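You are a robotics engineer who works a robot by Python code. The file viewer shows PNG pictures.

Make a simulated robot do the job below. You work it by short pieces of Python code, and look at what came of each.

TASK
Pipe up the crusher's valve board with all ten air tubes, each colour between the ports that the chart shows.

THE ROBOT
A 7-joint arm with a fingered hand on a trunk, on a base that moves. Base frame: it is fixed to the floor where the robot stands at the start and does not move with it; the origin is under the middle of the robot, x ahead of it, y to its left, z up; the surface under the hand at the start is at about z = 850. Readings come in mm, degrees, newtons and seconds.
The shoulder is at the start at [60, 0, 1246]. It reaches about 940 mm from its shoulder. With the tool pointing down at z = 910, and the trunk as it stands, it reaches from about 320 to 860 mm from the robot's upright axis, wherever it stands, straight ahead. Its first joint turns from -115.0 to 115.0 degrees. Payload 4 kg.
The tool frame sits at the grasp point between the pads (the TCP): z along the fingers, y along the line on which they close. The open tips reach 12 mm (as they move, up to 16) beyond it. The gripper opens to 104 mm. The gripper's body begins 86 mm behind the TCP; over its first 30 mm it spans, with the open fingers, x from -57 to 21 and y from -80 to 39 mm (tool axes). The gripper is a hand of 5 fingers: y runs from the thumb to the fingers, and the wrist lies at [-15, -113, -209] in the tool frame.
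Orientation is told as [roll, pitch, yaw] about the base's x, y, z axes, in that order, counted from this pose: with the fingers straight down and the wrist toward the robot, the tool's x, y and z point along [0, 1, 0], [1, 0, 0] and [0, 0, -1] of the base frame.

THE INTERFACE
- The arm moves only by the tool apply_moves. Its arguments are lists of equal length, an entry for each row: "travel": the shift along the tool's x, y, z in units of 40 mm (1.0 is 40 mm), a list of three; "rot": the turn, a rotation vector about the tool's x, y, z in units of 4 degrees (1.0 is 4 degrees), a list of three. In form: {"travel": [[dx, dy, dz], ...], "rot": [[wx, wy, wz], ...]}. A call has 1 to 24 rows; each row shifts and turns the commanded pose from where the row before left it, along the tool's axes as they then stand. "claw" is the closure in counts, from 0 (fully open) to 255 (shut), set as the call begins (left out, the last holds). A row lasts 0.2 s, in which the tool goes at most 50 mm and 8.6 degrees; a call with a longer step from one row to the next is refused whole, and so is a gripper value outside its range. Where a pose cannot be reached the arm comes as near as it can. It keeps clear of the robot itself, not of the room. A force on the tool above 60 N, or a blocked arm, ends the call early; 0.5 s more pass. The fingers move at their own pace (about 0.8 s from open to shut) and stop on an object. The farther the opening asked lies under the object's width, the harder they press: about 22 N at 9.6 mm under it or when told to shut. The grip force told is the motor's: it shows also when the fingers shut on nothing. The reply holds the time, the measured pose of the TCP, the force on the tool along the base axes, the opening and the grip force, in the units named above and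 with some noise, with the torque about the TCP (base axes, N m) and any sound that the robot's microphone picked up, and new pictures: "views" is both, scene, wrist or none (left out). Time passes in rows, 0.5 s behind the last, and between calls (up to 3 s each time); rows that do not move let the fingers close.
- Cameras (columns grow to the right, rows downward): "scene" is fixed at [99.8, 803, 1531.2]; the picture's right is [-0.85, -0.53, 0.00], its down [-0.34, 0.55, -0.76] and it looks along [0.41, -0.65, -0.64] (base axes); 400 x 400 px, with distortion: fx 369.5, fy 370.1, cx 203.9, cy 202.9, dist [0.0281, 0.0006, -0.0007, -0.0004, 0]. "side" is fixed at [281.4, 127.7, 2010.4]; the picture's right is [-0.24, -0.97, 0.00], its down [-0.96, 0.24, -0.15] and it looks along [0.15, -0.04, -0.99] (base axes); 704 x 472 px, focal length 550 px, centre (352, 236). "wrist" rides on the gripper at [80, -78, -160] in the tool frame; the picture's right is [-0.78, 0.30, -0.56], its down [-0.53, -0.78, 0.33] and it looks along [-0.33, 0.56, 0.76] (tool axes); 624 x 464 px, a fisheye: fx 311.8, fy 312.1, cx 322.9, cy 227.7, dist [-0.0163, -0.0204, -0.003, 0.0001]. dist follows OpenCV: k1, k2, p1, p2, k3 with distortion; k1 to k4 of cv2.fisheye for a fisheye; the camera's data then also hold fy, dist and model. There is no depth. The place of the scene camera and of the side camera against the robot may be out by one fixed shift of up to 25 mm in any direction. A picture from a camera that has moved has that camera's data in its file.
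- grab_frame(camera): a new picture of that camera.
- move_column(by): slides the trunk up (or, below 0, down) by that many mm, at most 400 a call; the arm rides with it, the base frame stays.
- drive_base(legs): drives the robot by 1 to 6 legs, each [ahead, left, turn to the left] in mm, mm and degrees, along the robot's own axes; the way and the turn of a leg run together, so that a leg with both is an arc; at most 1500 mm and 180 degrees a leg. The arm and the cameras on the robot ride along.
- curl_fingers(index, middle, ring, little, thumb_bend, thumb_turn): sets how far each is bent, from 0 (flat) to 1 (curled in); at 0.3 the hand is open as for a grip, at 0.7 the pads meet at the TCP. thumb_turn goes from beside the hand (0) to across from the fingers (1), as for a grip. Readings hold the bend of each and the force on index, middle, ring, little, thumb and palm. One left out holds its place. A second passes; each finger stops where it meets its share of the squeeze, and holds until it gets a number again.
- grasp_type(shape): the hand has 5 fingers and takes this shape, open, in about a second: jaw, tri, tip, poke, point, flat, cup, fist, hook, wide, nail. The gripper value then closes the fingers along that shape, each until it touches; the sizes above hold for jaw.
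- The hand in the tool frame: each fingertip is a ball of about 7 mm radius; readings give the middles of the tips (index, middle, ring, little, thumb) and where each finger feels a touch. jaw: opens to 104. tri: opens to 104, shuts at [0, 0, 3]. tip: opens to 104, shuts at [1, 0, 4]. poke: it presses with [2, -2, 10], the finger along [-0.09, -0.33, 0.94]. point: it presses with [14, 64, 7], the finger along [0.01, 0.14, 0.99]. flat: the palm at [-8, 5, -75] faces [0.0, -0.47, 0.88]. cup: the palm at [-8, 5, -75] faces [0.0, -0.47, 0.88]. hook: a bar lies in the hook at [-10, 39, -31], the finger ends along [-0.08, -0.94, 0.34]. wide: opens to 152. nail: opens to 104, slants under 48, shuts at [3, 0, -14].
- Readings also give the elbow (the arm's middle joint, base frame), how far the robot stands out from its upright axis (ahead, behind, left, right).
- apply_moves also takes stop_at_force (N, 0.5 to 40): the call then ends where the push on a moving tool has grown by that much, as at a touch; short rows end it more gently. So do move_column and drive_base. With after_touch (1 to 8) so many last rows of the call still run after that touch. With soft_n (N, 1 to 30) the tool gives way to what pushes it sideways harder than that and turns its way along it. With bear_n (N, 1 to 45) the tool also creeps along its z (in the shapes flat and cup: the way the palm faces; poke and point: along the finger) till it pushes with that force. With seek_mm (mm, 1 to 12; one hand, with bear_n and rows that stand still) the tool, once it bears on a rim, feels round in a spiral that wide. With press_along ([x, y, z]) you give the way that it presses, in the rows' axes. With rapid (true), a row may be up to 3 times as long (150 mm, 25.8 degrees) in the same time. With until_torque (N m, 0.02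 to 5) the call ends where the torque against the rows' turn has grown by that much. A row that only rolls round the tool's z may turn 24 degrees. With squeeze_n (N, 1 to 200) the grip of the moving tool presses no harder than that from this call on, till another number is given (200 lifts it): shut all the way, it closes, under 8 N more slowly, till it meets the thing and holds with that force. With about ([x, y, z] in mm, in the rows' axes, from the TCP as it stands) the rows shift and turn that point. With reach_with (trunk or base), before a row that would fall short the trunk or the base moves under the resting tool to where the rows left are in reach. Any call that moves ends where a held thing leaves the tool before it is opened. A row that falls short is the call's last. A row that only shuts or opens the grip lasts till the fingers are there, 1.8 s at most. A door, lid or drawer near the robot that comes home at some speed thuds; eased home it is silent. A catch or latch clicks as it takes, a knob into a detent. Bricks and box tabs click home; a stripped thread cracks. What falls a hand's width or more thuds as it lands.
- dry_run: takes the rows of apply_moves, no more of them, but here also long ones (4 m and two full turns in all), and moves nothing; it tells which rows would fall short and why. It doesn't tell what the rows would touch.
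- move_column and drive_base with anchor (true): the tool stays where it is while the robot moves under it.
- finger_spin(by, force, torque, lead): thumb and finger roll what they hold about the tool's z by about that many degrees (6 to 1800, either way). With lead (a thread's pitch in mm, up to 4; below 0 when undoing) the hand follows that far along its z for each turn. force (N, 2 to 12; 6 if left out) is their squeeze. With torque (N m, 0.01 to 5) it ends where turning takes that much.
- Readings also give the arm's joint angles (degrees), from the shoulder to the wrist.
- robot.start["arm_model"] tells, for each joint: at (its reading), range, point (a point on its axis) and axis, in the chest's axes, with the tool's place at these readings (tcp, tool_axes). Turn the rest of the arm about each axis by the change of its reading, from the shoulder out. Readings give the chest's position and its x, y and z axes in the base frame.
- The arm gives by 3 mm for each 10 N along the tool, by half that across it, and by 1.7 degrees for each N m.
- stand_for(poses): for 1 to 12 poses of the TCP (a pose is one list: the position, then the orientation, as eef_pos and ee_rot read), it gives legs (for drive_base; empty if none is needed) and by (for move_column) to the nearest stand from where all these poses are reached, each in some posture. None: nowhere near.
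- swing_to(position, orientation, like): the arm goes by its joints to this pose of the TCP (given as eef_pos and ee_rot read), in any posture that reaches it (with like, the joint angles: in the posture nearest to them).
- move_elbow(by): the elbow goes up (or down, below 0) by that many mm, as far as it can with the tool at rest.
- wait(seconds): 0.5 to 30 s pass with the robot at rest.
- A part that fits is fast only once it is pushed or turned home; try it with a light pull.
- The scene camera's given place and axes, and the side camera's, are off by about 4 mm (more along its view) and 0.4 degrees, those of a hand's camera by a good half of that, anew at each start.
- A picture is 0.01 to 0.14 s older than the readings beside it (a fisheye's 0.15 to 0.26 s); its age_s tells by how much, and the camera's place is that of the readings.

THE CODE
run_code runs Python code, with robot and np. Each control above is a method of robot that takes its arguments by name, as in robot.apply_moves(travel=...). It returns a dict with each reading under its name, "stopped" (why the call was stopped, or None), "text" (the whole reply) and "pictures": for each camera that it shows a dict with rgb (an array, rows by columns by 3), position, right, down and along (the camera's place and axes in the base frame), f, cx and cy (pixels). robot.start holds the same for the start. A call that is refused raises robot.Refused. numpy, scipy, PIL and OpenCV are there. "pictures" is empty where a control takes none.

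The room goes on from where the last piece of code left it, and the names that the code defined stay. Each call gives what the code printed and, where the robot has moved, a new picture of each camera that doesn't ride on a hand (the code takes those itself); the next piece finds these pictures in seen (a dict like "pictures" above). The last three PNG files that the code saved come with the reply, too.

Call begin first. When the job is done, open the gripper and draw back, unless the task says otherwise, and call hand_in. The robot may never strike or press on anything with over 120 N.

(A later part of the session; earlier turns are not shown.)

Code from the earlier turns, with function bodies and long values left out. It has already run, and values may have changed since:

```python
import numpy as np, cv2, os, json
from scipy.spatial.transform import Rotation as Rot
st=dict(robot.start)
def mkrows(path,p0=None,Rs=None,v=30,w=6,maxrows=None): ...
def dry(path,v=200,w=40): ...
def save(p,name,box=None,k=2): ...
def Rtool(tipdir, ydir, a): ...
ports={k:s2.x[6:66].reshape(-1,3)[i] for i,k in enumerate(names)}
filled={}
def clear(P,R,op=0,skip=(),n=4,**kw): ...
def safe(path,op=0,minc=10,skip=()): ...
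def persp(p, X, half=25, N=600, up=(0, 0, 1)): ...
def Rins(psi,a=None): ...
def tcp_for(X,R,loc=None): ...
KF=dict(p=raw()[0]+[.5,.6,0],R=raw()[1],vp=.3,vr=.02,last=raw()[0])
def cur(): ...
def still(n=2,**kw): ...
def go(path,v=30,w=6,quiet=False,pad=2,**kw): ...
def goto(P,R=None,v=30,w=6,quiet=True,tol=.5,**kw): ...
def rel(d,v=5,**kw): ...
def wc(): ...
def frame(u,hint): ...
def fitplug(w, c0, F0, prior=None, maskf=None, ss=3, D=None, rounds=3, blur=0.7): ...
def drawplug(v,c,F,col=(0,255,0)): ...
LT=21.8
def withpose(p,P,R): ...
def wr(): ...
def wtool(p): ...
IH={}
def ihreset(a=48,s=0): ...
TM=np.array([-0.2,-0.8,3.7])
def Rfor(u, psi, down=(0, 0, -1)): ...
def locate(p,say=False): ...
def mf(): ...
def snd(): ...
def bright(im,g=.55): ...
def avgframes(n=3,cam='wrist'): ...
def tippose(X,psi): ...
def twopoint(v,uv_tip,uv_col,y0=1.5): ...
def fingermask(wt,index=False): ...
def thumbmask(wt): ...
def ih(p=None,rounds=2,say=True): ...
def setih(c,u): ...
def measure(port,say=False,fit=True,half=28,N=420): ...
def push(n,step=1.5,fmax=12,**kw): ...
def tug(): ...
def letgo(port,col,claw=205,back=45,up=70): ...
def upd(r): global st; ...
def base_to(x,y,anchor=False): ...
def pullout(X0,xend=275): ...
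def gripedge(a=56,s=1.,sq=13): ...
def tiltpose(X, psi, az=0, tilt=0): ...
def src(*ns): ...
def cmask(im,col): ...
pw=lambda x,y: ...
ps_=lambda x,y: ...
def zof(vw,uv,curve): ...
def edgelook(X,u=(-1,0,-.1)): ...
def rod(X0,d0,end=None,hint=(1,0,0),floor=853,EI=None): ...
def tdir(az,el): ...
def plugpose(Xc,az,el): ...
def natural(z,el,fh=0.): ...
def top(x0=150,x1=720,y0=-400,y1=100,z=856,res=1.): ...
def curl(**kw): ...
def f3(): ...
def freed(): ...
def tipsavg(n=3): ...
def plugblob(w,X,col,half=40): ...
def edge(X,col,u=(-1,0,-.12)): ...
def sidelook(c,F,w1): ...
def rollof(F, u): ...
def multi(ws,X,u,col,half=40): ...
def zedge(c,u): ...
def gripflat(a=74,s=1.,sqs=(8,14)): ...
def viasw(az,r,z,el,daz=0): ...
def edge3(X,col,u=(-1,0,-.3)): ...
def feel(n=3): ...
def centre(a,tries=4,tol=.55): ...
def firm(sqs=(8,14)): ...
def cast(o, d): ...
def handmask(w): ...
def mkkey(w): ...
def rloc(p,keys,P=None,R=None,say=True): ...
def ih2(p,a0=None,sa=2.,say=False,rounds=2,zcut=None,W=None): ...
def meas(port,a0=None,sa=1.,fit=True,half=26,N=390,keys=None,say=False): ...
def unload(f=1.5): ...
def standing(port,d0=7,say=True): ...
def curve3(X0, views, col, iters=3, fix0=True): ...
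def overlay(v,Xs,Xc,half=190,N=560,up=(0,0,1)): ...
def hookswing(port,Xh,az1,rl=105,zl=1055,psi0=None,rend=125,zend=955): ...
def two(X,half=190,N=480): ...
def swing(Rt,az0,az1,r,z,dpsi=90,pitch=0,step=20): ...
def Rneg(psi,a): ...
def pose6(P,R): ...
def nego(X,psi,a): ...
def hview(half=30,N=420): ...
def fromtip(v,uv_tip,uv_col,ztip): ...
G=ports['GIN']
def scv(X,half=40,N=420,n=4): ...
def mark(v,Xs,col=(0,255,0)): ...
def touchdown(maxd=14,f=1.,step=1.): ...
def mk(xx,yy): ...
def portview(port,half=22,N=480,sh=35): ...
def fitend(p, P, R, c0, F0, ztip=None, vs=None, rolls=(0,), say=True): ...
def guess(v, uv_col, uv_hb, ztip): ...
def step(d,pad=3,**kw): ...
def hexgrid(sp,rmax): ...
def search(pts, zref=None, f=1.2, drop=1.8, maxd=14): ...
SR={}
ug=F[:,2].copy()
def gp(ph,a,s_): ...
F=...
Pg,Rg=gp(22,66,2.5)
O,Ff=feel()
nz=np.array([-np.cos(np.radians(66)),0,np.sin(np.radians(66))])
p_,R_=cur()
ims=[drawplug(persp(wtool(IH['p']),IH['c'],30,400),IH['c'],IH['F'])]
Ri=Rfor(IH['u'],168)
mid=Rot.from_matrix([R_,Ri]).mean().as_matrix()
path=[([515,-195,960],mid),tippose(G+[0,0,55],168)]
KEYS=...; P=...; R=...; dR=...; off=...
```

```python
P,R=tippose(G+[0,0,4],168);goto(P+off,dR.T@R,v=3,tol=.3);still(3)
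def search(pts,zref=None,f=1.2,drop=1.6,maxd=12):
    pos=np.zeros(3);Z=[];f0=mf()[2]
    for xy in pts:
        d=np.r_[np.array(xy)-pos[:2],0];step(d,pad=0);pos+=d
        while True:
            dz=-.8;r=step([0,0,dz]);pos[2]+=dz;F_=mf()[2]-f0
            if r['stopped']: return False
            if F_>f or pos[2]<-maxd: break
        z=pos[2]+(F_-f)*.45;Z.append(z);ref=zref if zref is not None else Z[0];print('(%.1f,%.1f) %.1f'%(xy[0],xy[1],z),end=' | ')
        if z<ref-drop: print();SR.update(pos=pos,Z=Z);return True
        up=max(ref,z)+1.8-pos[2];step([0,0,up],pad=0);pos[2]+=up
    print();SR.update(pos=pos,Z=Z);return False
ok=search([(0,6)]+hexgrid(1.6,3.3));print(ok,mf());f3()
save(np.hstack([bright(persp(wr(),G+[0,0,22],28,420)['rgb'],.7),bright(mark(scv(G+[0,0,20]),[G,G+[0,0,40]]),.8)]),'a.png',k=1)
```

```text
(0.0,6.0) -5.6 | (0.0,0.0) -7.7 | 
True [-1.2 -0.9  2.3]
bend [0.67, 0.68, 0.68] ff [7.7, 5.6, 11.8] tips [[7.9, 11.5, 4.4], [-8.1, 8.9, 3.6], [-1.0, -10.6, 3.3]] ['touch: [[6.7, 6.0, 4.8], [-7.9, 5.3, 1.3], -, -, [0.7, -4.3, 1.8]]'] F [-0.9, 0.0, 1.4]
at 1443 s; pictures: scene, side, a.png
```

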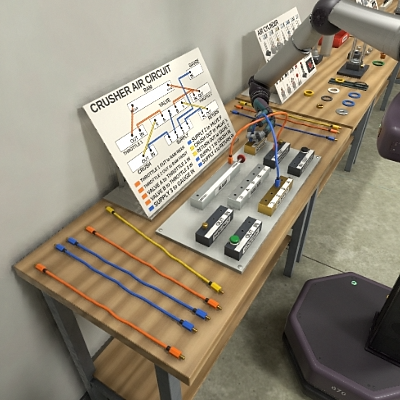

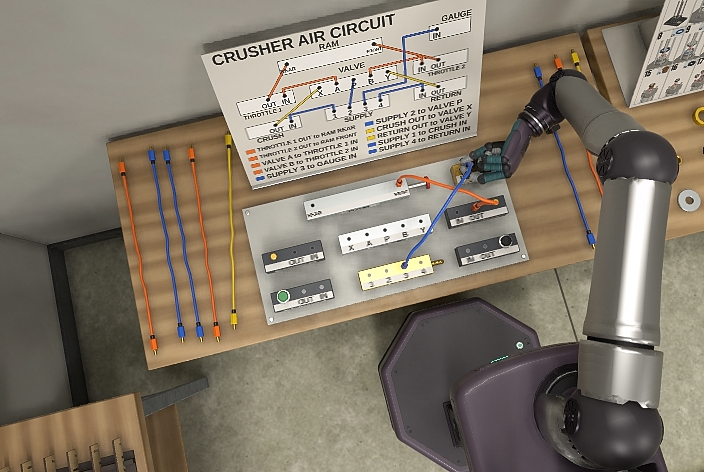

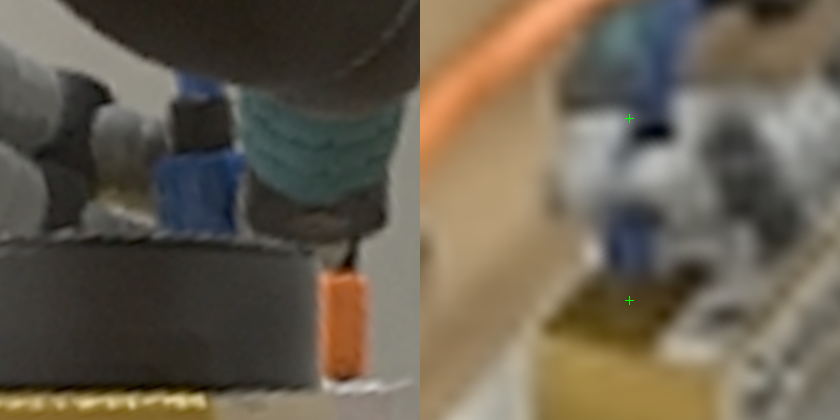

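```python
def push2(n,dz=1.5,fmax=11,k=.3):
    tot=0
    for i in range(n):
        F_=mf();lat=np.clip(F_[:2]*k*(np.abs(F_[:2])>.7),-.8,.8);r=step([lat[0],lat[1],-dz]);tot+=dz;h=snd();F_=mf()
        print('%.1f'%tot,F_,[st['finger forces'][j] for j in (0,1,4)],h or '',end=' | ')
        if h or F_[2]>fmax or r['stopped']: break
    print();return bool(snd())
ok=push2(7);f3()
save(np.hstack([bright(persp(wr(),G+[0,0,22],28,420)['rgb'],.7),bright(mark(scv(G+[0,0,20]),[G,G+[0,0,40]]),.8)]),'a.png',k=1)
```

```text
1.5 [-1.3 -1.1  3.9] [8.2, 5.8, 11.7]  | 3.0 [-1.8 -0.2  6.2] [7.9, 6.9, 12.1]  | 4.5 [-1.4 -0.1 10. ] [8.1, 8.2, 12.9]  | 6.0 [-0.6 -0.7 10.8] [7.9, 8.4, 13.3]  | 7.5 [-1.4  0.  13.3] [8.1, 7.6, 13.1]  | 
bend [0.68, 0.69, 0.68] ff [8.1, 7.6, 13.1] tips [[7.4, 9.7, 3.6], [-8.3, 8.0, 3.8], [-1.7, -9.9, 3.5]] ['touch: [[6.9, 5.5, 5.2], [-7.1, 5.3, 0.8], -, -, [0.3, -5.3, 1.7]]'] F [-1.7, -1.0, 13.5]
at 1448 s; pictures: scene, side, a.png
```

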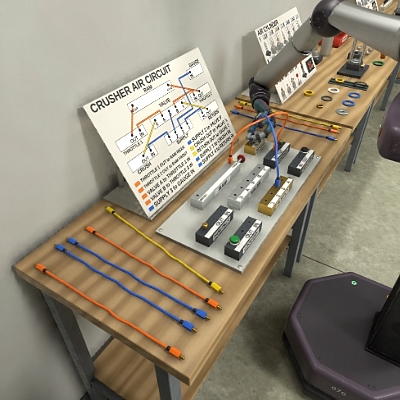

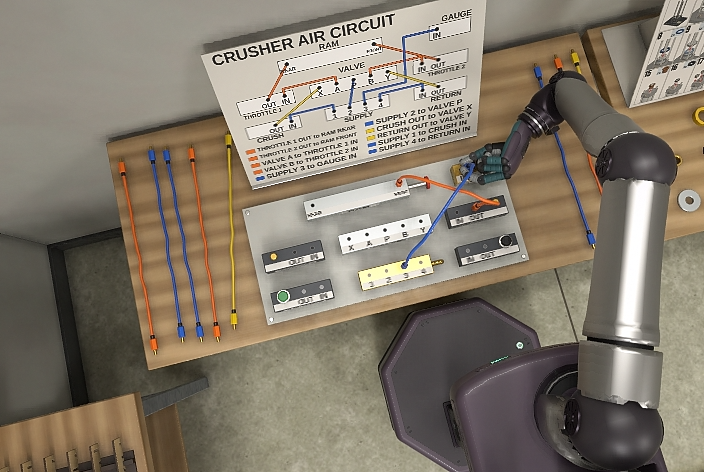

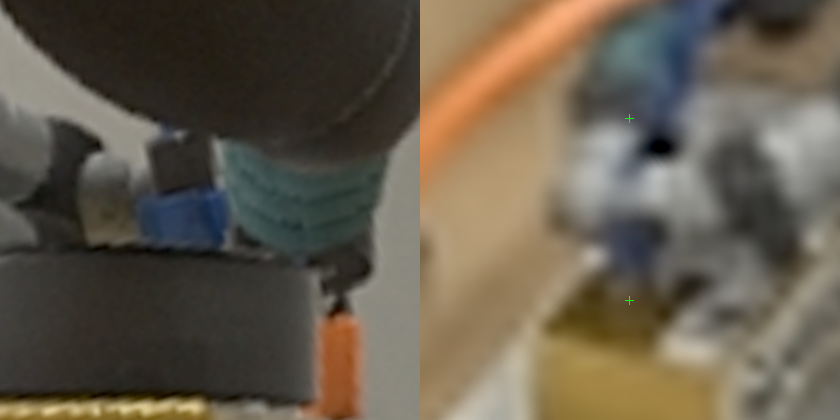

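```python
for i in range(3):
    step([1.2,0,0]);print(mf(),[st['finger forces'][j] for j in (0,1,4)],snd())
ims=[bright(persp(wr(),G+[0,0,22],28,420)['rgb'],.7)]
ok=push2(3,dz=1.2,fmax=13,k=0);f3()
save(np.hstack(ims+[bright(persp(wr(),G+[0,0,22],28,420)['rgb'],.7),bright(mark(scv(G+[0,0,20]),[G,G+[0,0,40]]),.8)]),'a.png',k=1)
```

```text
[-2.1 -0.7 12.5] [9.5, 7.1, 13.8] []
[-2.9 -0.9 12.2] [10.4, 6.9, 12.8] []
[-3.4  0.4 12.6] [10.9, 7.4, 11.9] []
1.2 [-3.6  1.4 13.6] [10.8, 7.9, 12.0]  | 
bend [0.67, 0.69, 0.68] ff [10.8, 7.9, 12.0] tips [[8.0, 11.4, 3.7], [-8.4, 7.9, 3.7], [1.2, -10.5, 2.7]] ['touch: [[7.1, 7.1, 3.9], [-6.8, 5.1, 1.1], -, -, [2.1, -4.9, 2.3]]'] F [-2.4, 1.8, 13.6]
at 1452 s; pictures: scene, side, a.png
```

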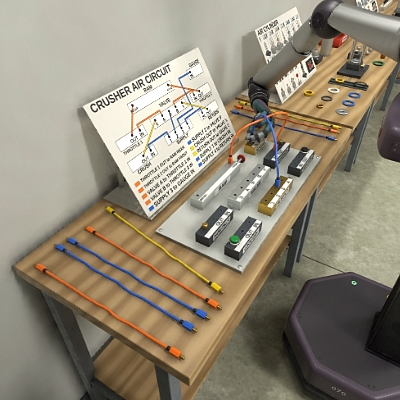

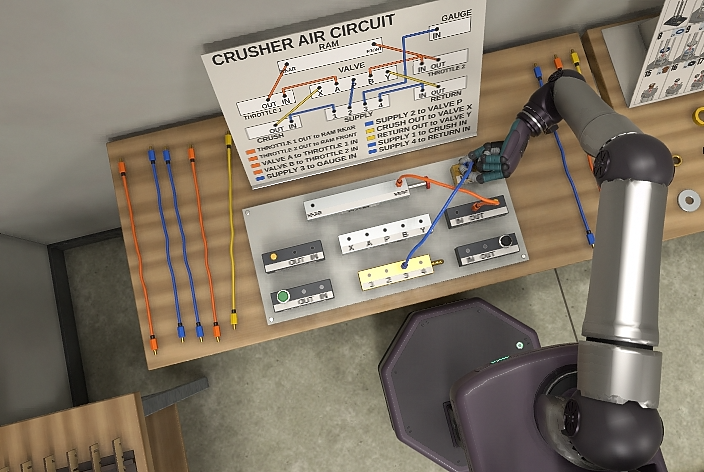

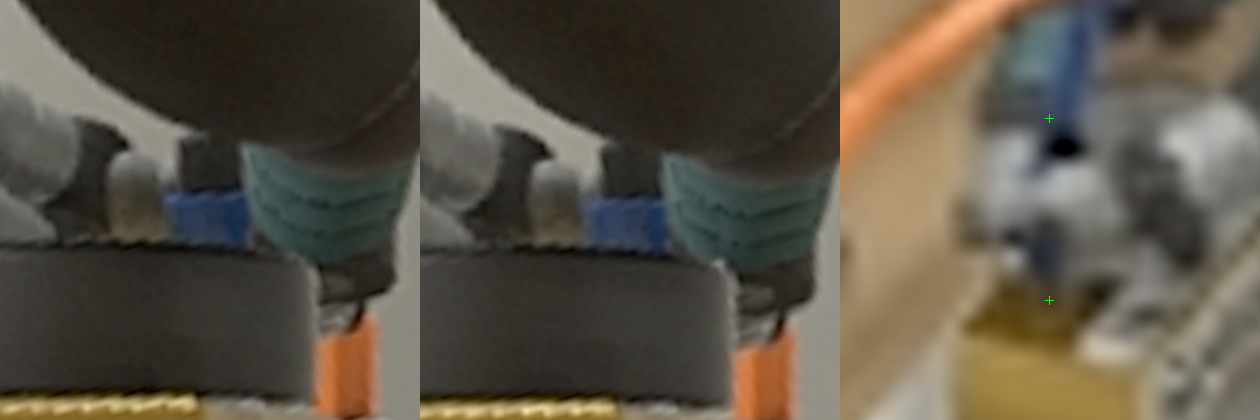

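```python
unload();still(4,claw=210,squeeze_n=13);IH['held']=False;f3();ims=[bright(persp(wr(),G+[0,0,22],28,420)['rgb'],.7)]
R=Rins(168,42);P=tcp_for(G+[0,0,LT-6+8],R,TM)+off
rel([0,0,6],v=3,quiet=True)
if safe([(P,R)],op=6,minc=3):
    go([(P,R)],v=3,w=4,quiet=True,stop_at_force=4);goto(P,R);still(1);f3()
    p=avgframes(3);P1,R1=locate(p,True);w=withpose(p,P1,R1);ims.append(bright(mark(persp(w,G+[0,0,22],28,420),[G,G+[0,0,27],G+[0,0,34]]),.7));save(w,'w.png',k=1.3)
save(np.hstack(ims),'a.png',k=1)
```

```text
unloaded [-2.2  2.   1.2]
bend [0.63, 0.63, 0.63] ff [0.0, 0.0, 0.0] tips [[8.4, 16.4, 3.6], [-9.1, 15.7, 3.3], [0.2, -17.1, 2.2]] [] F [-0.3, 0.3, 0.2]
bend [0.63, 0.63, 0.63] ff [0.0, 0.0, 0.0] tips [[8.4, 16.4, 3.6], [-9.1, 15.7, 3.3], [0.2, -17.1, 2.2]] [] F [0.2, -0.3, -0.2]
locate [-1.2  0.8 -0.2] [-0.04, -0.15, -0.03] {'GIN': 0.1, 'T2IN': 0.2}
at 1461 s; pictures: scene, side, w.png, a.png
```

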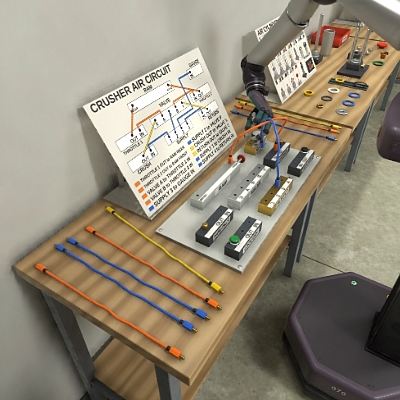

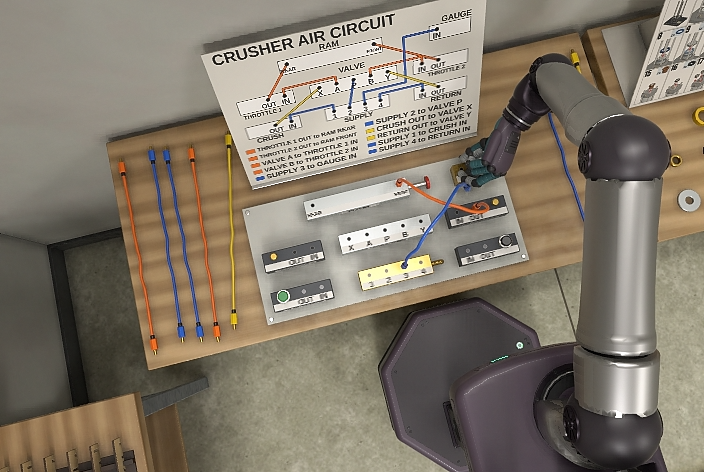

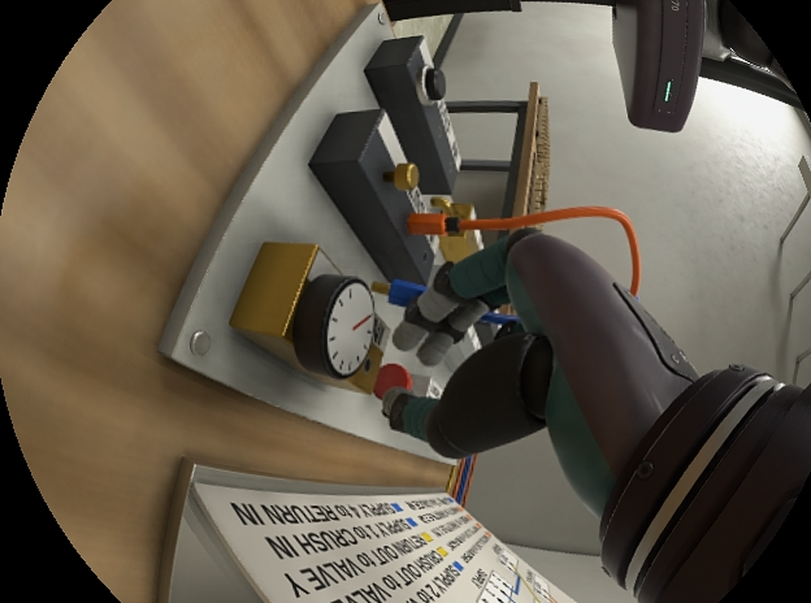

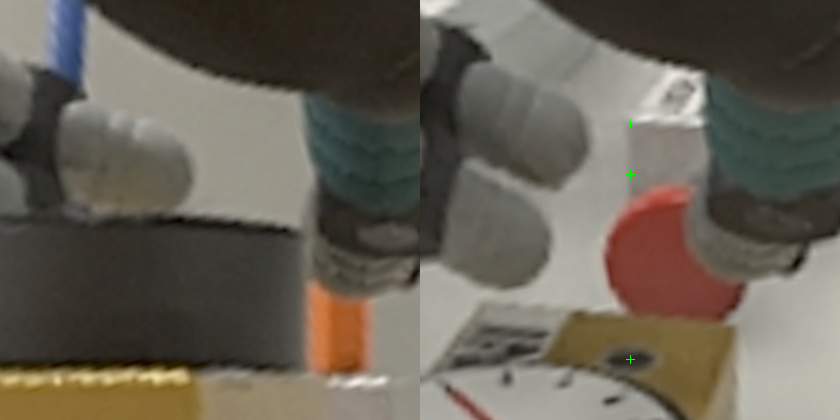

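```python
ws=[]
for P,R in [([545,-200,960],Rins(168,42)),([505,-215,950],Rins(150,40)),([500,-215,965],Rins(120,30))]:
    if not safe([(P,R)],op=8,minc=8): continue
    go([(P,R)],v=10,quiet=True,stop_at_force=3);goto(P,R);still(1);p=avgframes(2);P,R=locate(p,True);ws.append(withpose(p,P,R))
save(bright(np.hstack([persp(w,[512,-160,910],50,450)['rgb'] for w in ws]),.8),'a.png',k=1)
```

```text
locate [-0.8  0.1  0.6] [-0.05, 0.03, 0.02] {'GIN': 0.1, 'T2IN': 0.3, 'ROUT': 0.1}
locate [ 0.3 -0.1  0.7] [-0.03, 0.2, -0.07] {'GIN': 0.1, 'RIN': 0.1, 'ROUT': 0.3}
locate [-1.2  0.7  0.6] [-0.15, 0.06, -0.32] {'GIN': 0.2, 'Y': 0.3, 'T2IN': 0.2, 'S4': 0.1, 'RIN': 0.2, 'ROUT': 0.1}
at 1470 s; pictures: scene, side, a.png
```

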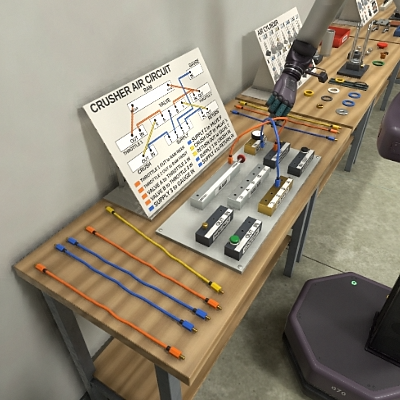

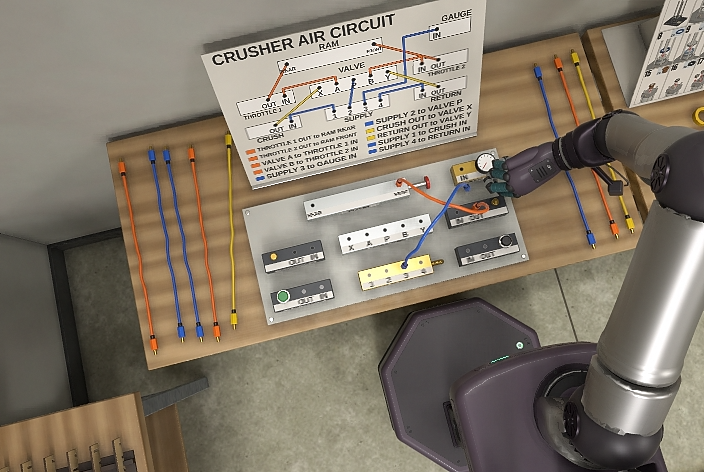

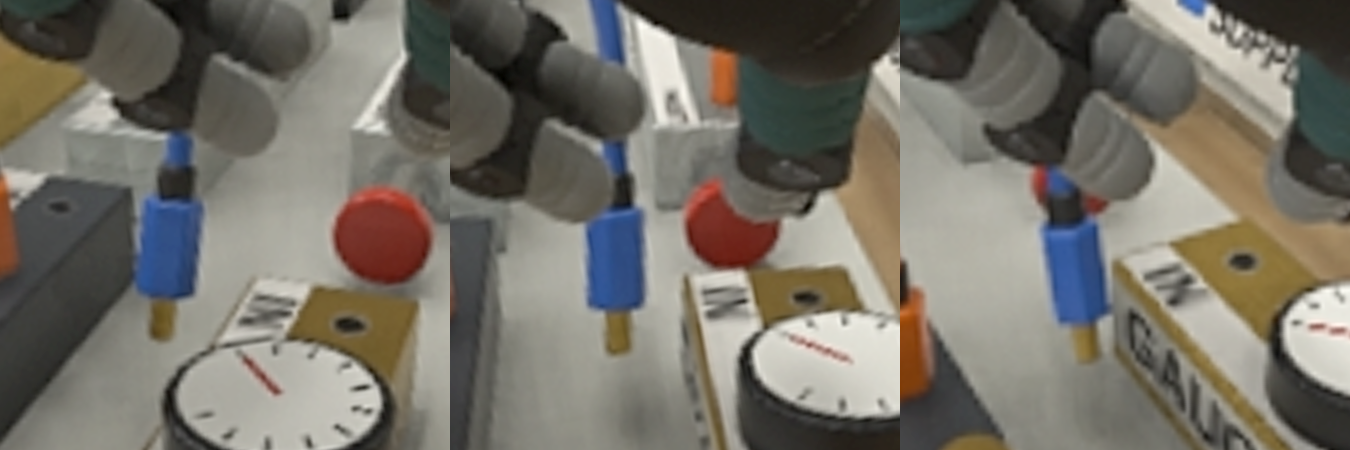

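```python
X,F,ims=multi(ws,[500,-158,902],[0,0,-1],'b',half=25);save(np.hstack(ims),'a.png',k=1.2)
print('flat normal az',np.degrees(np.arctan2(F[1,0],F[0,0]))%60)
for a in (48,56):
  for psi in (150,160,170,180):
    R=Rtool(F[:,2],tdir(psi,0),a);P=tcp_for(X-F[:,2]*6,R,TM);R2=Rins(psi,a);print(a,psi,clear(P,R,op=6,n=2),clear(tcp_for(G+[0,0,11+6-2],R2,TM),R2,n=2))
```

```text
multi [ 498.8 -160.5  902.8] u [ -1.8 -30.  -95.4] px [0.1 0.1 0. ] rolls [-14.  27. -19.] e [0.23, 0.23, 0.22]
flat normal az 52.154832791588305
48 150 [(-12.9, 'index', 'P_T2OUT'), (2.6, 'mid', 'P_T2OUT')] [(1.5, 'index', 'gauge'), (5.4, 'thumb', 'dial')]
48 160 [(-10.1, 'index', 'P_T2OUT'), (-2.4, 'mid', 'P_T2OUT')] [(1.5, 'index', 'gauge'), (6.5, 'thumb', 'dial')]
48 170 [(-5.7, 'mid', 'P_T2OUT'), (-3.3, 'index', 'P_T2OUT')] [(1.5, 'index', 'gauge'), (8.2, 'thumb', 'dial')]
48 180 [(-5.8, 'mid', 'P_T2OUT'), (3.1, 'index', 'P_T2OUT')] [(1.5, 'index', 'gauge'), (3.5, 'index', 'dial')]
56 150 [(-13.8, 'index', 'P_T2OUT'), (-2.2, 'mid', 'P_T2OUT')] [(0.8, 'index', 'gauge'), (2.8, 'thumb', 'dial')]
56 160 [(-8.4, 'index', 'P_T2OUT'), (-6.8, 'mid', 'P_T2OUT')] [(0.8, 'index', 'gauge'), (3.8, 'thumb', 'dial')]
56 170 [(-7.5, 'mid', 'P_T2OUT'), (-1.9, 'index', 'P_T2OUT')] [(0.8, 'index', 'gauge'), (4.9, 'thumb', 'dial')]
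56 180 [(-6.1, 'mid', 'P_T2OUT'), (3.9, 'index', 'P_T2OUT')] [(0.8, 'index', 'gauge'), (1.4, 'index', 'dial')]
at 1470 s; pictures: a.png
```

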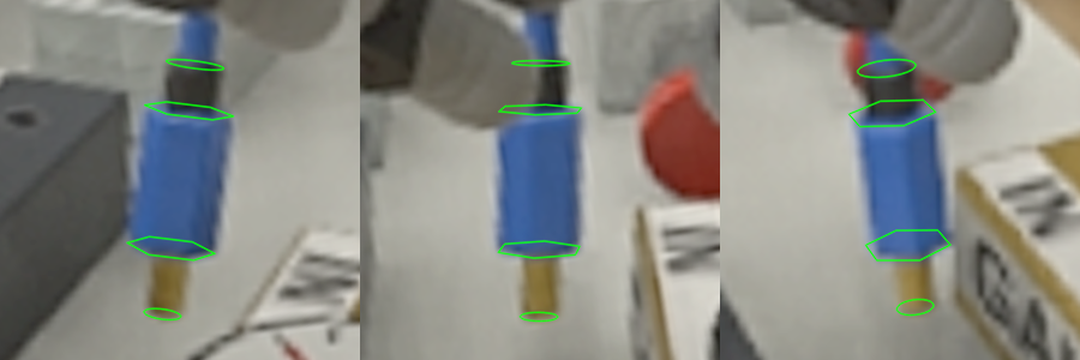

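```python
for a in (50,58):
  for psi in (175,185,195,205,215):
    R=Rtool(F[:,2],tdir(psi,0),a);P=tcp_for(X-F[:,2]*6,R,TM);print(a,psi,clear(P,R,op=4,n=3,tubeh=0),clear(P,R,op=4,n=1),dry([(P+[0,0,60],R),(P,R)])[:60].split('\n')[0])
```

```text
50 175 [(1.0, 'index', 'P_T2OUT'), (3.1, 'mid', 'P_T2OUT'), (10.2, 'thumb', 'gauge')] [(-5.7, 'mid', 'P_T2OUT')] every row is in reach
50 185 [(3.6, 'mid', 'P_T2OUT'), (6.7, 'index', 'P_T2OUT'), (9.5, 'thumb', 'gauge')] [(-3.9, 'mid', 'P_T2OUT')] every row is in reach
50 195 [(4.6, 'mid', 'P_T2OUT'), (8.8, 'thumb', 'gauge'), (11.6, 'index', 'P_T2OUT')] [(0.9, 'mid', 'P_T2OUT')] every row is in reach
50 205 [(7.1, 'mid', 'P_T2OUT'), (8.3, 'thumb', 'gauge'), (16.6, 'index', 'P_T2OUT')] [(5.3, 'mid', 'P_T2OUT')] every row is in reach
50 215 [(3.7, 'cam', 'chart'), (5.5, 'wrist', 'chart'), (7.9, 'thumb', 'gauge')] [(3.7, 'cam', 'chart')] every row is in reach
58 175 [(1.6, 'mid', 'P_T2OUT'), (2.1, 'index', 'P_T2OUT'), (10.1, 'thumb', 'gauge')] [(-7.0, 'mid', 'P_T2OUT')] every row is in reach
58 185 [(3.0, 'mid', 'P_T2OUT'), (7.2, 'index', 'P_T2OUT'), (9.4, 'thumb', 'gauge')] [(-2.8, 'mid', 'P_T2OUT')] every row is in reach
58 195 [(4.9, 'mid', 'P_T2OUT'), (8.7, 'thumb', 'gauge'), (12.0, 'index', 'P_T2OUT')] [(2.6, 'mid', 'P_T2OUT')] every row is in reach
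58 205 [(7.2, 'wrist', 'chart'), (8.1, 'mid', 'P_T2OUT'), (8.2, 'thumb', 'gauge')] [(6.7, 'mid', 'P_T2OUT')] every row is in reach
58 215 [(-12.0, 'wrist', 'chart'), (7.8, 'thumb', 'gauge'), (11.6, 'mid', 'P_T2OUT')] [(-12.0, 'wrist', 'chart')] every row is in reach
at 1470 s; pictures: scene, side
```

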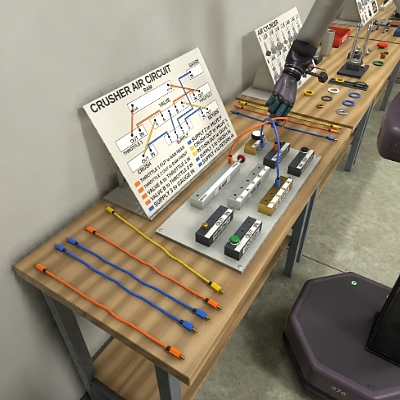

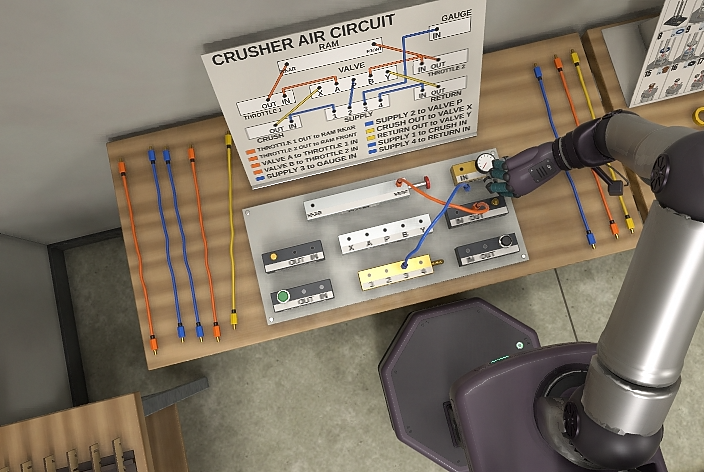

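```python
a=56;Rg=Rtool(F[:,2],tdir(197,0),a);Pg=tcp_for(X-F[:,2]*6,Rg,TM);nb=-(Rg[:,2]-F[:,2]*(Rg[:,2]@F[:,2]));nb/=np.linalg.norm(nb)
path=[([520,-225,975],Rins(165,35)),(Pg+nb*32+[0,0,28],Rg),(Pg+nb*18+[0,0,6],Rg)]
if safe(path+[(Pg,Rg)],op=4,minc=0):
    r=go(path,v=8,w=4,quiet=True,claw=211,stop_at_force=3);goto(*path[-1]);still(2);print(mf(),st['joint angles'])
    p=avgframes(2);P,R=locate(p,True);w=withpose(p,P,R);off=cur()[0]-P;d=X-w['position'];d/=np.linalg.norm(d)
    c,F2,e=fitplug(w,X,F,rounds=2,prior=lambda c,F_:np.r_[(c-X)@d/.5,(F_[:,2]-F[:,2])@d/.03]);print(c,F2[:,2]*100,e)
    ims=[drawplug(persp(w,c,30,400),c,F2)]
    if np.linalg.norm(c-X)<4:
        Pg=tcp_for(c-F2[:,2]*6,Rg,TM)+off;r=go([(Pg,Rg)],v=3,quiet=True,stop_at_force=3);goto(Pg,Rg,v=1,tol=.4);f3()
        still(7,claw=255,squeeze_n=3);O,Ff=feel();nz=np.array([-np.cos(np.radians(a)),0,np.sin(np.radians(a))]);print(O@nz,Ff);f3();IH['held']=True
        ihreset(a,6);IH['F']=Rg.T@F2;ih2(avgframes(2),a,3);print(IH['a'],IH['yaw'],IH['s'],IH['e']);ims.append(drawplug(persp(wtool(IH['p']),IH['c'],30,400,up=Rg.T@[0,0,1]),IH['c'],IH['F']))
    save(bright(np.hstack(ims),.7),'a.png',k=1)
```

```text
[0.1 0.2 0.2] [5.9, 76.3, -5.6, 58.6, 15.6, 101.5, 137.4]
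locate [-1.8  0.6 -0.1] [0.2, -0.35, 0.21] {'GIN': 0.0, 'B': 0.2, 'ROUT': 0.2}
[ 499.2 -160.3  902.7] [ -3.2 -20.7 -97.8] 0.6579988983567593
bend [0.63, 0.63, 0.63] ff [0.0, 0.1, 0.0] tips [[8.4, 16.4, 3.6], [-9.1, 15.7, 3.3], [0.2, -17.1, 2.2]] [] F [0.6, 0.4, 0.9]
[ 0.6 -2.7 -0.5] [2.2 2.4 4.1]
bend [0.67, 0.68, 0.68] ff [2.4, 2.3, 4.2] tips [[8.5, 9.4, 4.7], [-8.2, 8.2, 5.3], [0.8, -12.8, 3.8]] ['touch: [[8.0, 4.3, 5.1], [-4.1, 4.6, 4.1], -, -, [0.9, -6.8, 3.6]]'] F [-0.7, -0.4, -0.3]
46.82383782599711 2.7162008906609656 5.085194599936486 0.2821844087309524
at 1484 s; pictures: scene, side, a.png
```

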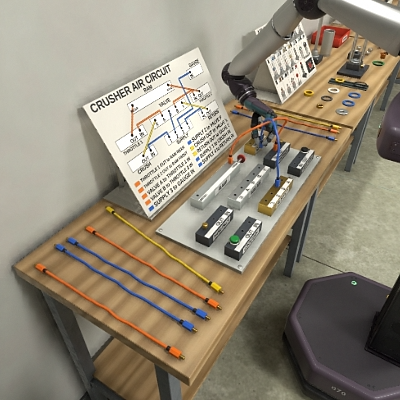

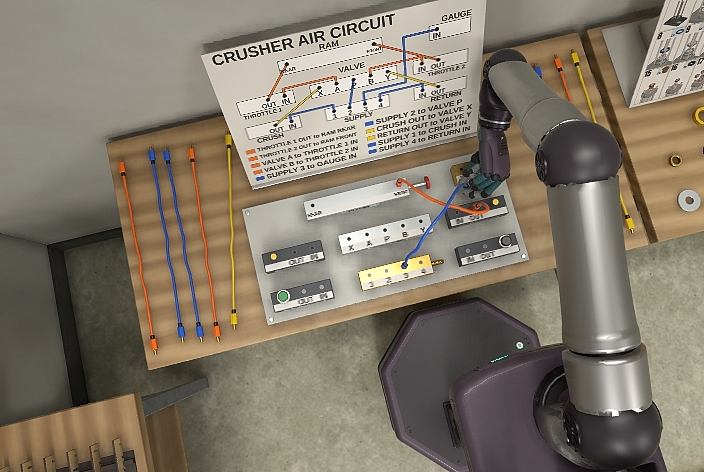

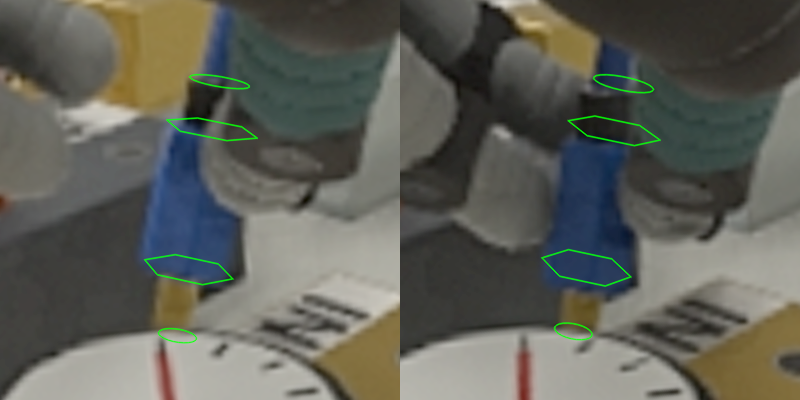

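```python
still(4,claw=255,squeeze_n=7);f3();still(4,claw=255,squeeze_n=11);f3()
ihreset(56,7.5);IH['F']=frame(IH['F'][:,2],Rg.T@F2[:,0]);setih(IH['c'],IH['F'][:,2])
p_,R_=cur();path=[(p_+[2,0,28],R_),tippose(G+[0,0,24],170)]
if min(st['finger forces'][:2])>2 and safe(path,minc=0):
    go(path,v=5,w=3,quiet=True,stop_at_force=4);still(2);f3();print(mf())
    p=avgframes(3);ih2(p,None,rounds=3);print(IH['a'],IH['yaw'],IH['s'],IH['e']);P,R=locate(p,True);w=withpose(p,P,R)
    save(bright(np.hstack([drawplug(persp(wtool(IH['p']),IH['c'],30,464,up=R.T@[0,0,1]),IH['c'],IH['F']),w['rgb']]),.7),'a.png',k=1.2)
```

```text
bend [0.66, 0.69, 0.68] ff [4.5, 3.2, 7.5] tips [[9.0, 10.7, 4.9], [-8.9, 7.3, 5.1], [1.1, -11.2, 3.1]] ['touch: [[8.0, 4.5, 5.2], [-4.8, 4.5, 1.9], -, -, [2.3, -7.0, 4.1]]'] F [-0.4, -0.5, -0.5]
bend [0.67, 0.7, 0.68] ff [6.6, 5.0, 11.6] tips [[10.4, 8.6, 4.0], [-9.5, 6.5, 3.1], [-0.4, -11.7, 3.0]] ['touch: [[9.2, 3.8, 5.5], [-5.8, 4.5, 2.0], -, -, [1.3, -7.1, 3.9]]'] F [0.4, 0.5, -0.1]
bend [0.68, 0.7, 0.68] ff [6.4, 5.5, 11.5] tips [[10.4, 8.6, 4.0], [-9.5, 6.5, 3.1], [0.2, -10.4, 3.2]] ['touch: [[9.2, 3.9, 5.0], [-6.9, 4.4, 2.4], -, -, [0.9, -5.6, 3.2]]'] F [-0.3, 0.5, -0.4]
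[-0.4 -0.1 -0.1]
50.17496579302274 -10.978022196103558 7.421029349306825 0.20150370652479252
locate [-1.9  1.8 -1.6] [0.1, 0.0, -0.0] {'GIN': 0.0, 'Y': 1.3, 'RIN': 0.8, 'ROUT': 0.1}
at 1490 s; pictures: scene, side, a.png
```

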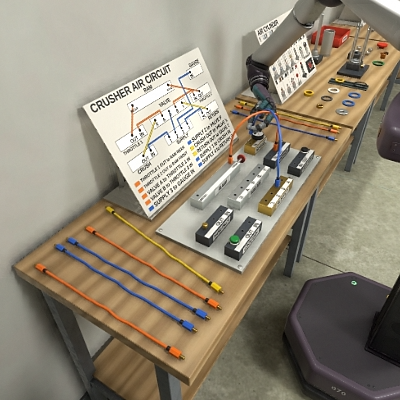

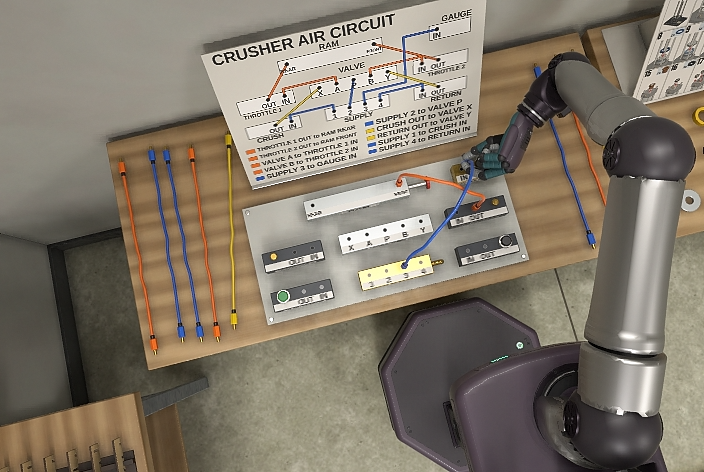

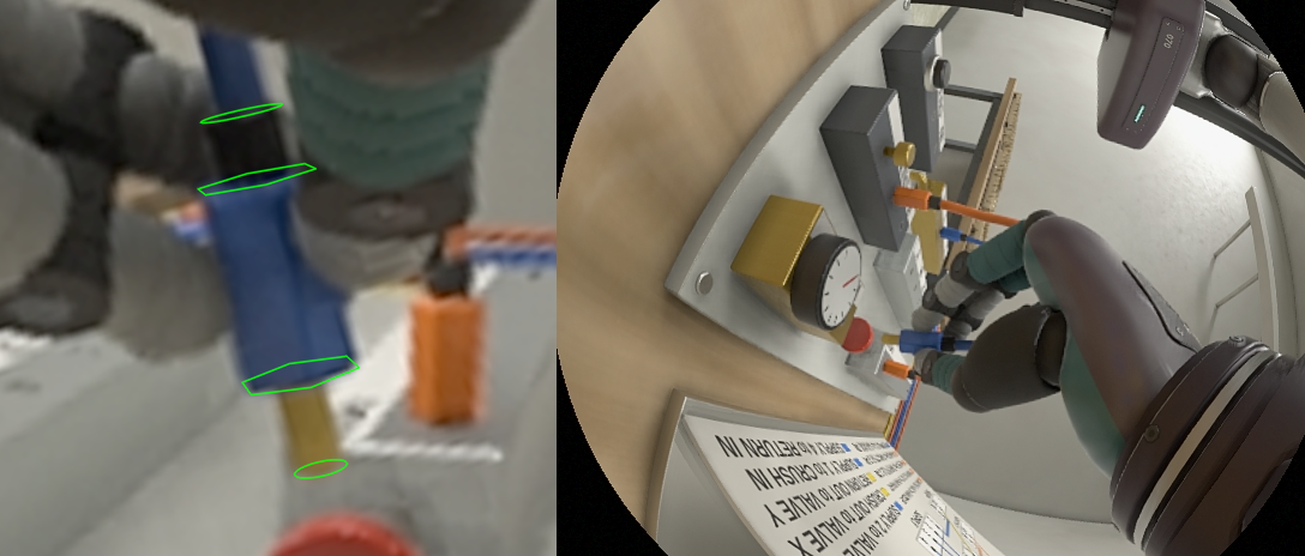

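```python
for psi in (160,170,180,190): print(psi,clear(*tippose(G+[0,0,-11],psi),n=3))
psi=178;P,R=tippose(G+[0,0,45],psi)
if safe([(P,R)],minc=3):
    go([(P,R)],v=5,w=3,quiet=True,stop_at_force=3);goto(P,R);still(2);p=avgframes(3);P1,R1=locate(p,True);off=cur()[0]-P1;dR=R1@cur()[1].T
    P,R=tippose(G+[0,0,14],psi);goto(P+off,dR.T@R,v=5);still(2);p=avgframes(3);ih2(p,None,rounds=2);print(IH['a'],IH['yaw'],IH['s'],IH['e'],IH['tip']);f3()
    P,R=tippose(G+[0,0,14],psi);goto(P+off,dR.T@R,v=3,tol=.3);still(2);p=avgframes(3);w=withpose(p,cur()[0]-off,dR@cur()[1])
    v=persp(w,G+[0,0,25],32,500);save(bright(mark(dict(v,rgb=drawplug(v,P+R@IH['c'],R@IH['F'])),[G]),.7),'a.png',k=1)
```

```text
160 [(4.5, 'thumb', 'dial'), (7.0, 'index', 'gauge'), (9.2, 'thumb', 'gauge')]
170 [(6.1, 'thumb', 'dial'), (7.0, 'index', 'gauge'), (9.2, 'thumb', 'gauge')]
180 [(7.0, 'index', 'gauge'), (7.8, 'index', 'dial'), (9.2, 'thumb', 'dial')]
190 [(5.3, 'index', 'dial'), (7.0, 'index', 'gauge'), (9.2, 'thumb', 'gauge')]
locate [-1.1  0.7  0.3] [-0.18, -0.06, -0.19] {'GIN': 0.1, 'Y': 0.2, 'RIN': 1.3, 'ROUT': 1.9}
50.78816414424397 -13.66426757138339 7.21631148009528 0.1712116968544544 [21.9 -6.7 21.6]
bend [0.68, 0.7, 0.68] ff [6.5, 5.9, 11.3] tips [[10.4, 8.6, 4.0], [-9.5, 6.5, 3.1], [-0.8, -11.0, 3.1]] ['touch: [[8.4, 4.4, 4.3], [-7.2, 4.2, 2.1], -, -, [1.2, -6.2, 3.2]]'] F [0.0, -0.6, 0.5]
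at 1497 s; pictures: scene, side, a.png
```

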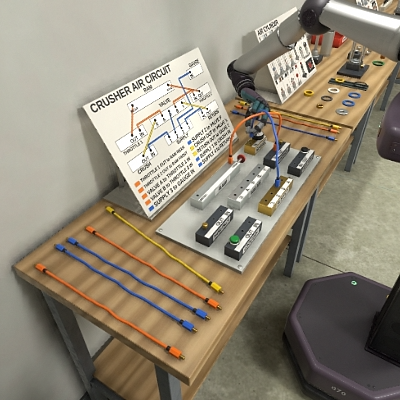

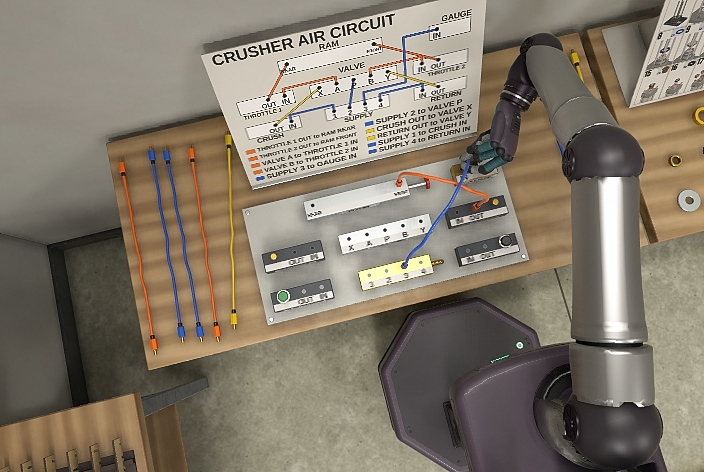

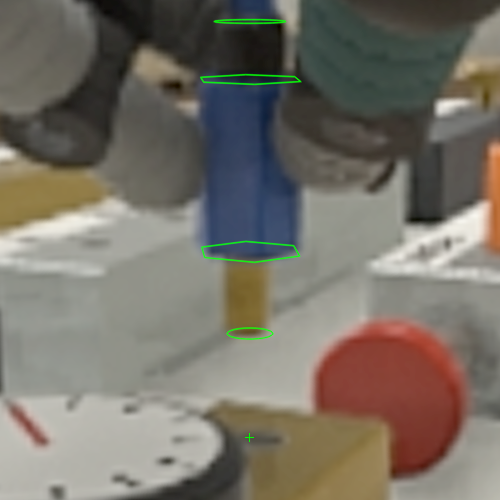

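```python
step(v['right']*1.7+[0,0,-5]);step([0,0,-5]);print(mf())
al=np.cross([0,0,1],v['right'])[:2];rt=v['right'][:2]
pts=[tuple(al*6)]+[tuple(al*a_+rt*b_) for a_,b_ in [(0,0),(1.5,0),(-1.5,0),(3,0),(-3,0),(.7,1.3),(.7,-1.3),(-.7,1.3),(-.7,-1.3),(2.2,1.3),(2.2,-1.3),(-2.2,1.3),(-2.2,-1.3)]]
ok=search(pts);print(ok,mf());f3()
def pv(port): return np.hstack([bright(persp(wr(),ports[port]+[0,0,22],28,420)['rgb'],.7),bright(mark(scv(ports[port]+[0,0,20]),[ports[port],ports[port]+[0,0,40]]),.8)])
if ok:
    push2(3,dz=1.3,fmax=5,k=0);f3()
save(pv('GIN'),'a.png',k=1)
```

```text
[-0.8  0.1  0.4]
(-2.4,5.5) -4.5 | (0.0,0.0) -6.4 | 
True [-0.8  0.5  2.4]
bend [0.67, 0.7, 0.69] ff [7.1, 6.9, 10.1] tips [[10.4, 8.6, 4.0], [-9.5, 6.5, 3.1], [-1.3, -9.2, 2.6]] ['touch: [[9.1, 5.1, 3.6], [-5.6, 4.2, 1.6], -, -, [0.9, -4.5, 3.5]]'] F [-1.4, 0.0, 2.1]
1.3 [-0.8 -0.1  3.3] [6.9, 7.1, 10.3]  | 2.6 [-0.7 -0.2  4.7] [6.8, 7.9, 10.4]  | 3.9 [-1.1  0.1  5.1] [7.1, 7.9, 10.2]  | 
bend [0.68, 0.7, 0.69] ff [7.1, 7.9, 10.2] tips [[10.4, 8.6, 4.0], [-9.5, 6.5, 3.1], [-1.3, -9.2, 2.6]] ['touch: [[8.7, 5.3, 3.9], [-5.8, 3.9, 3.4], -, -, [0.0, -5.9, 2.0]]'] F [-2.3, 0.5, 5.0]
at 1514 s; pictures: scene, side, a.png
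```

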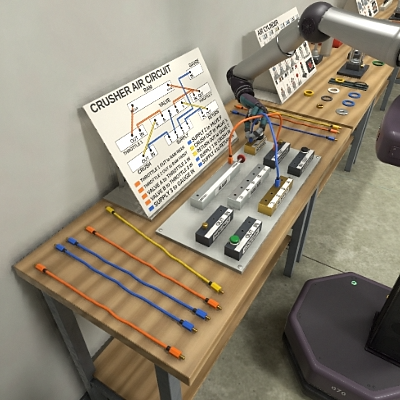

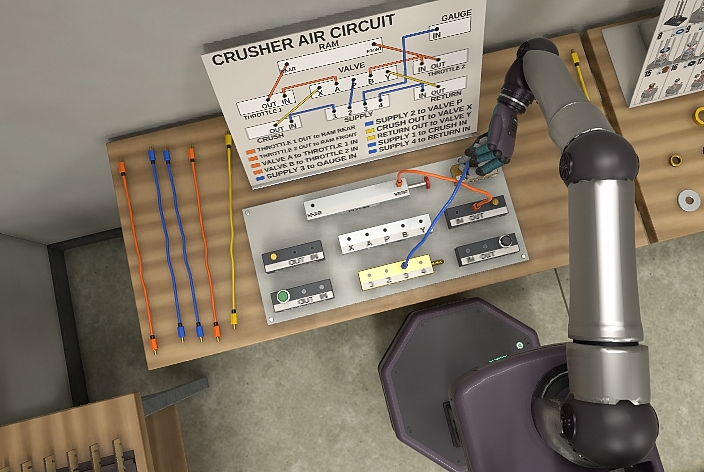

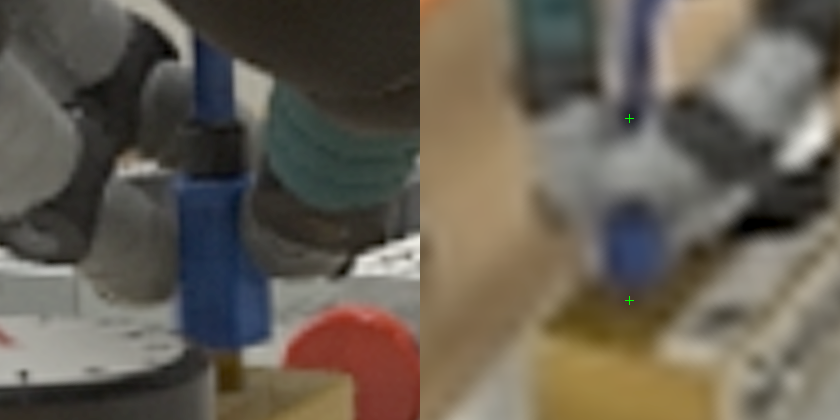

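```python
step(v['right']*.8);still(4,claw=255,squeeze_n=20);f3()
ok=push2(9,dz=1.5,fmax=19,k=0);f3();save(pv('GIN'),'a.png',k=1)
```

```text
bend [0.66, 0.72, 0.69] ff [13.0, 3.8, 17.0] tips [[10.0, 9.6, 4.8], [-12.6, 1.6, 2.0], [-1.7, -6.8, 2.2]] ['touch: [[9.2, 5.3, 4.6], [-9.5, 6.0, -3.2], -, -, [0.8, -3.0, 2.0]]'] F [-0.6, -1.7, 1.3]
1.5 [-2.1 -2.   5.9] [13.7, 4.3, 17.3]  | 3.0 [-1.9 -2.   7.5] [14.1, 4.6, 17.3]  | 4.5 [-2.1 -2.5  9.2] [14.0, 4.9, 17.8]  | 6.0 [-2.5 -2.  10.2] [14.4, 5.1, 17.8]  | 7.5 [-1.7 -2.8 13. ] [14.6, 5.6, 18.5]  | 9.0 [-1.9 -2.5 14.5] [14.8, 6.0, 18.9]  | 10.5 [-1.8 -2.8 15.8] [14.9, 0.0, 19.4]  | 12.0 [-2.5 -2.8 17.5] [14.9, 0.0, 20.4]  | 13.5 [-2.5 -2.5 19.3] [14.8, 0.3, 21.6]  | 
bend [0.65, 0.71, 0.69] ff [14.8, 0.3, 21.6] tips [[11.1, 11.3, 5.1], [-13.8, 2.9, 2.5], [-4.0, -4.3, 1.4]] ['touch: [[9.2, 6.9, 6.1], -, -, -, [-4.3, 0.7, 0.9]]'] F [-2.2, -2.4, 17.8]
at 1524 s; pictures: scene, side, a.png
```

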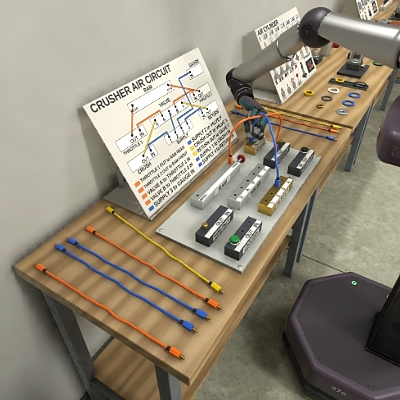

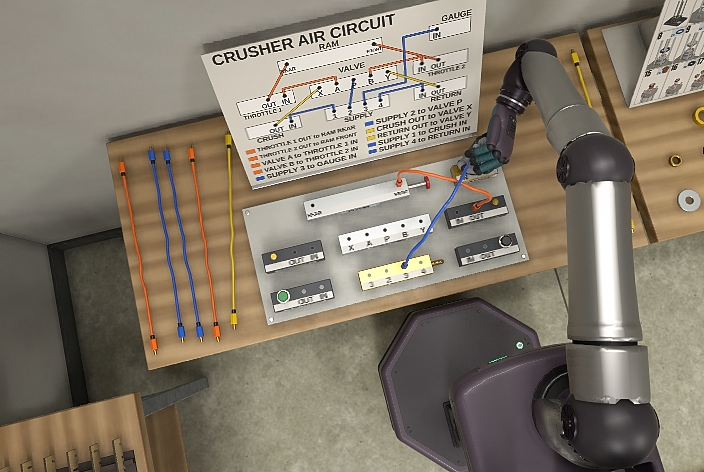

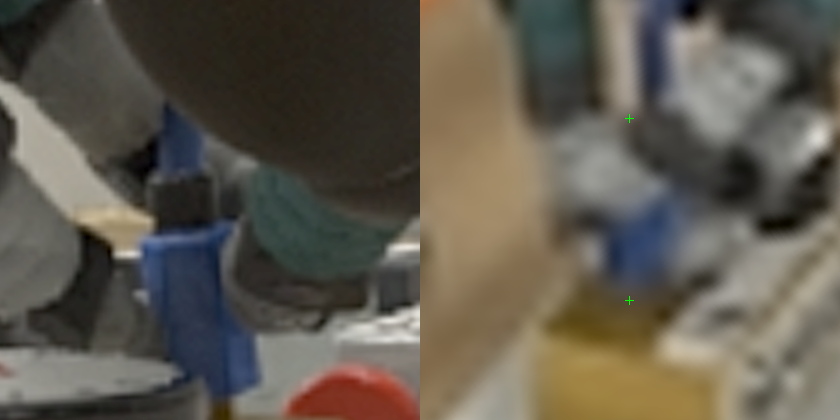

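```python
def turnabout(X,rv,n=3,dz=0):
    for i in range(n):
        p_,R_=cur();Q=Rot.from_rotvec(np.array(rv)/n,degrees=True).as_matrix();P=X+Q@(p_-X)+[0,0,dz/n]
        tr,ro=mkrows([(P,Q@R_)],v=50,w=8);upd(robot.apply_moves(travel=tr+[[0,0,0]]*3,rot=ro+[[0,0,0]]*4*0+[[0,0,0]]*3));KF['p']=P;KF['R']=Q@R_
        print(mf(),[st['finger forces'][j] for j in (0,1,4)],snd() or '')
        if snd() or st['stopped']: return bool(snd())
    return False
ax=np.r_[al,0];p_,R_=cur();Q=Rot.from_rotvec(ax*10,degrees=True).as_matrix();print(Q@[0,0,1],clear(G+Q@(p_-G),Q@R_,n=3))
ok=turnabout(G+off+[0,0,-7],ax*10,4);f3();save(pv('GIN'),'a.png',k=1)
```

```text
[0.2 0.1 1. ] [(-1.2, 'thumb', 'gauge'), (0.1, 'index', 'gauge'), (6.0, 'index', 'dial')]
[-2.  -2.2 15.4] [14.9, 1.0, 21.4] 
[-0.  -1.6 12.9] [12.9, 0.8, 22.8] 
[ 1.4 -1.1 12.6] [12.8, 1.0, 22.8] 
[ 1.1 -1.4 12. ] [13.0, 0.9, 23.5] 
bend [0.65, 0.71, 0.7] ff [13.0, 0.9, 23.5] tips [[10.9, 9.5, 5.5], [-13.8, 2.9, 2.5], [-5.3, -4.3, 0.6]] ['touch: [[9.1, 7.2, 4.9], [-11.8, 14.5, -8.5], -, -, [-4.2, 0.0, -0.8]]'] F [0.6, -1.8, 11.9]
at 1527 s; pictures: scene, side, a.png
```

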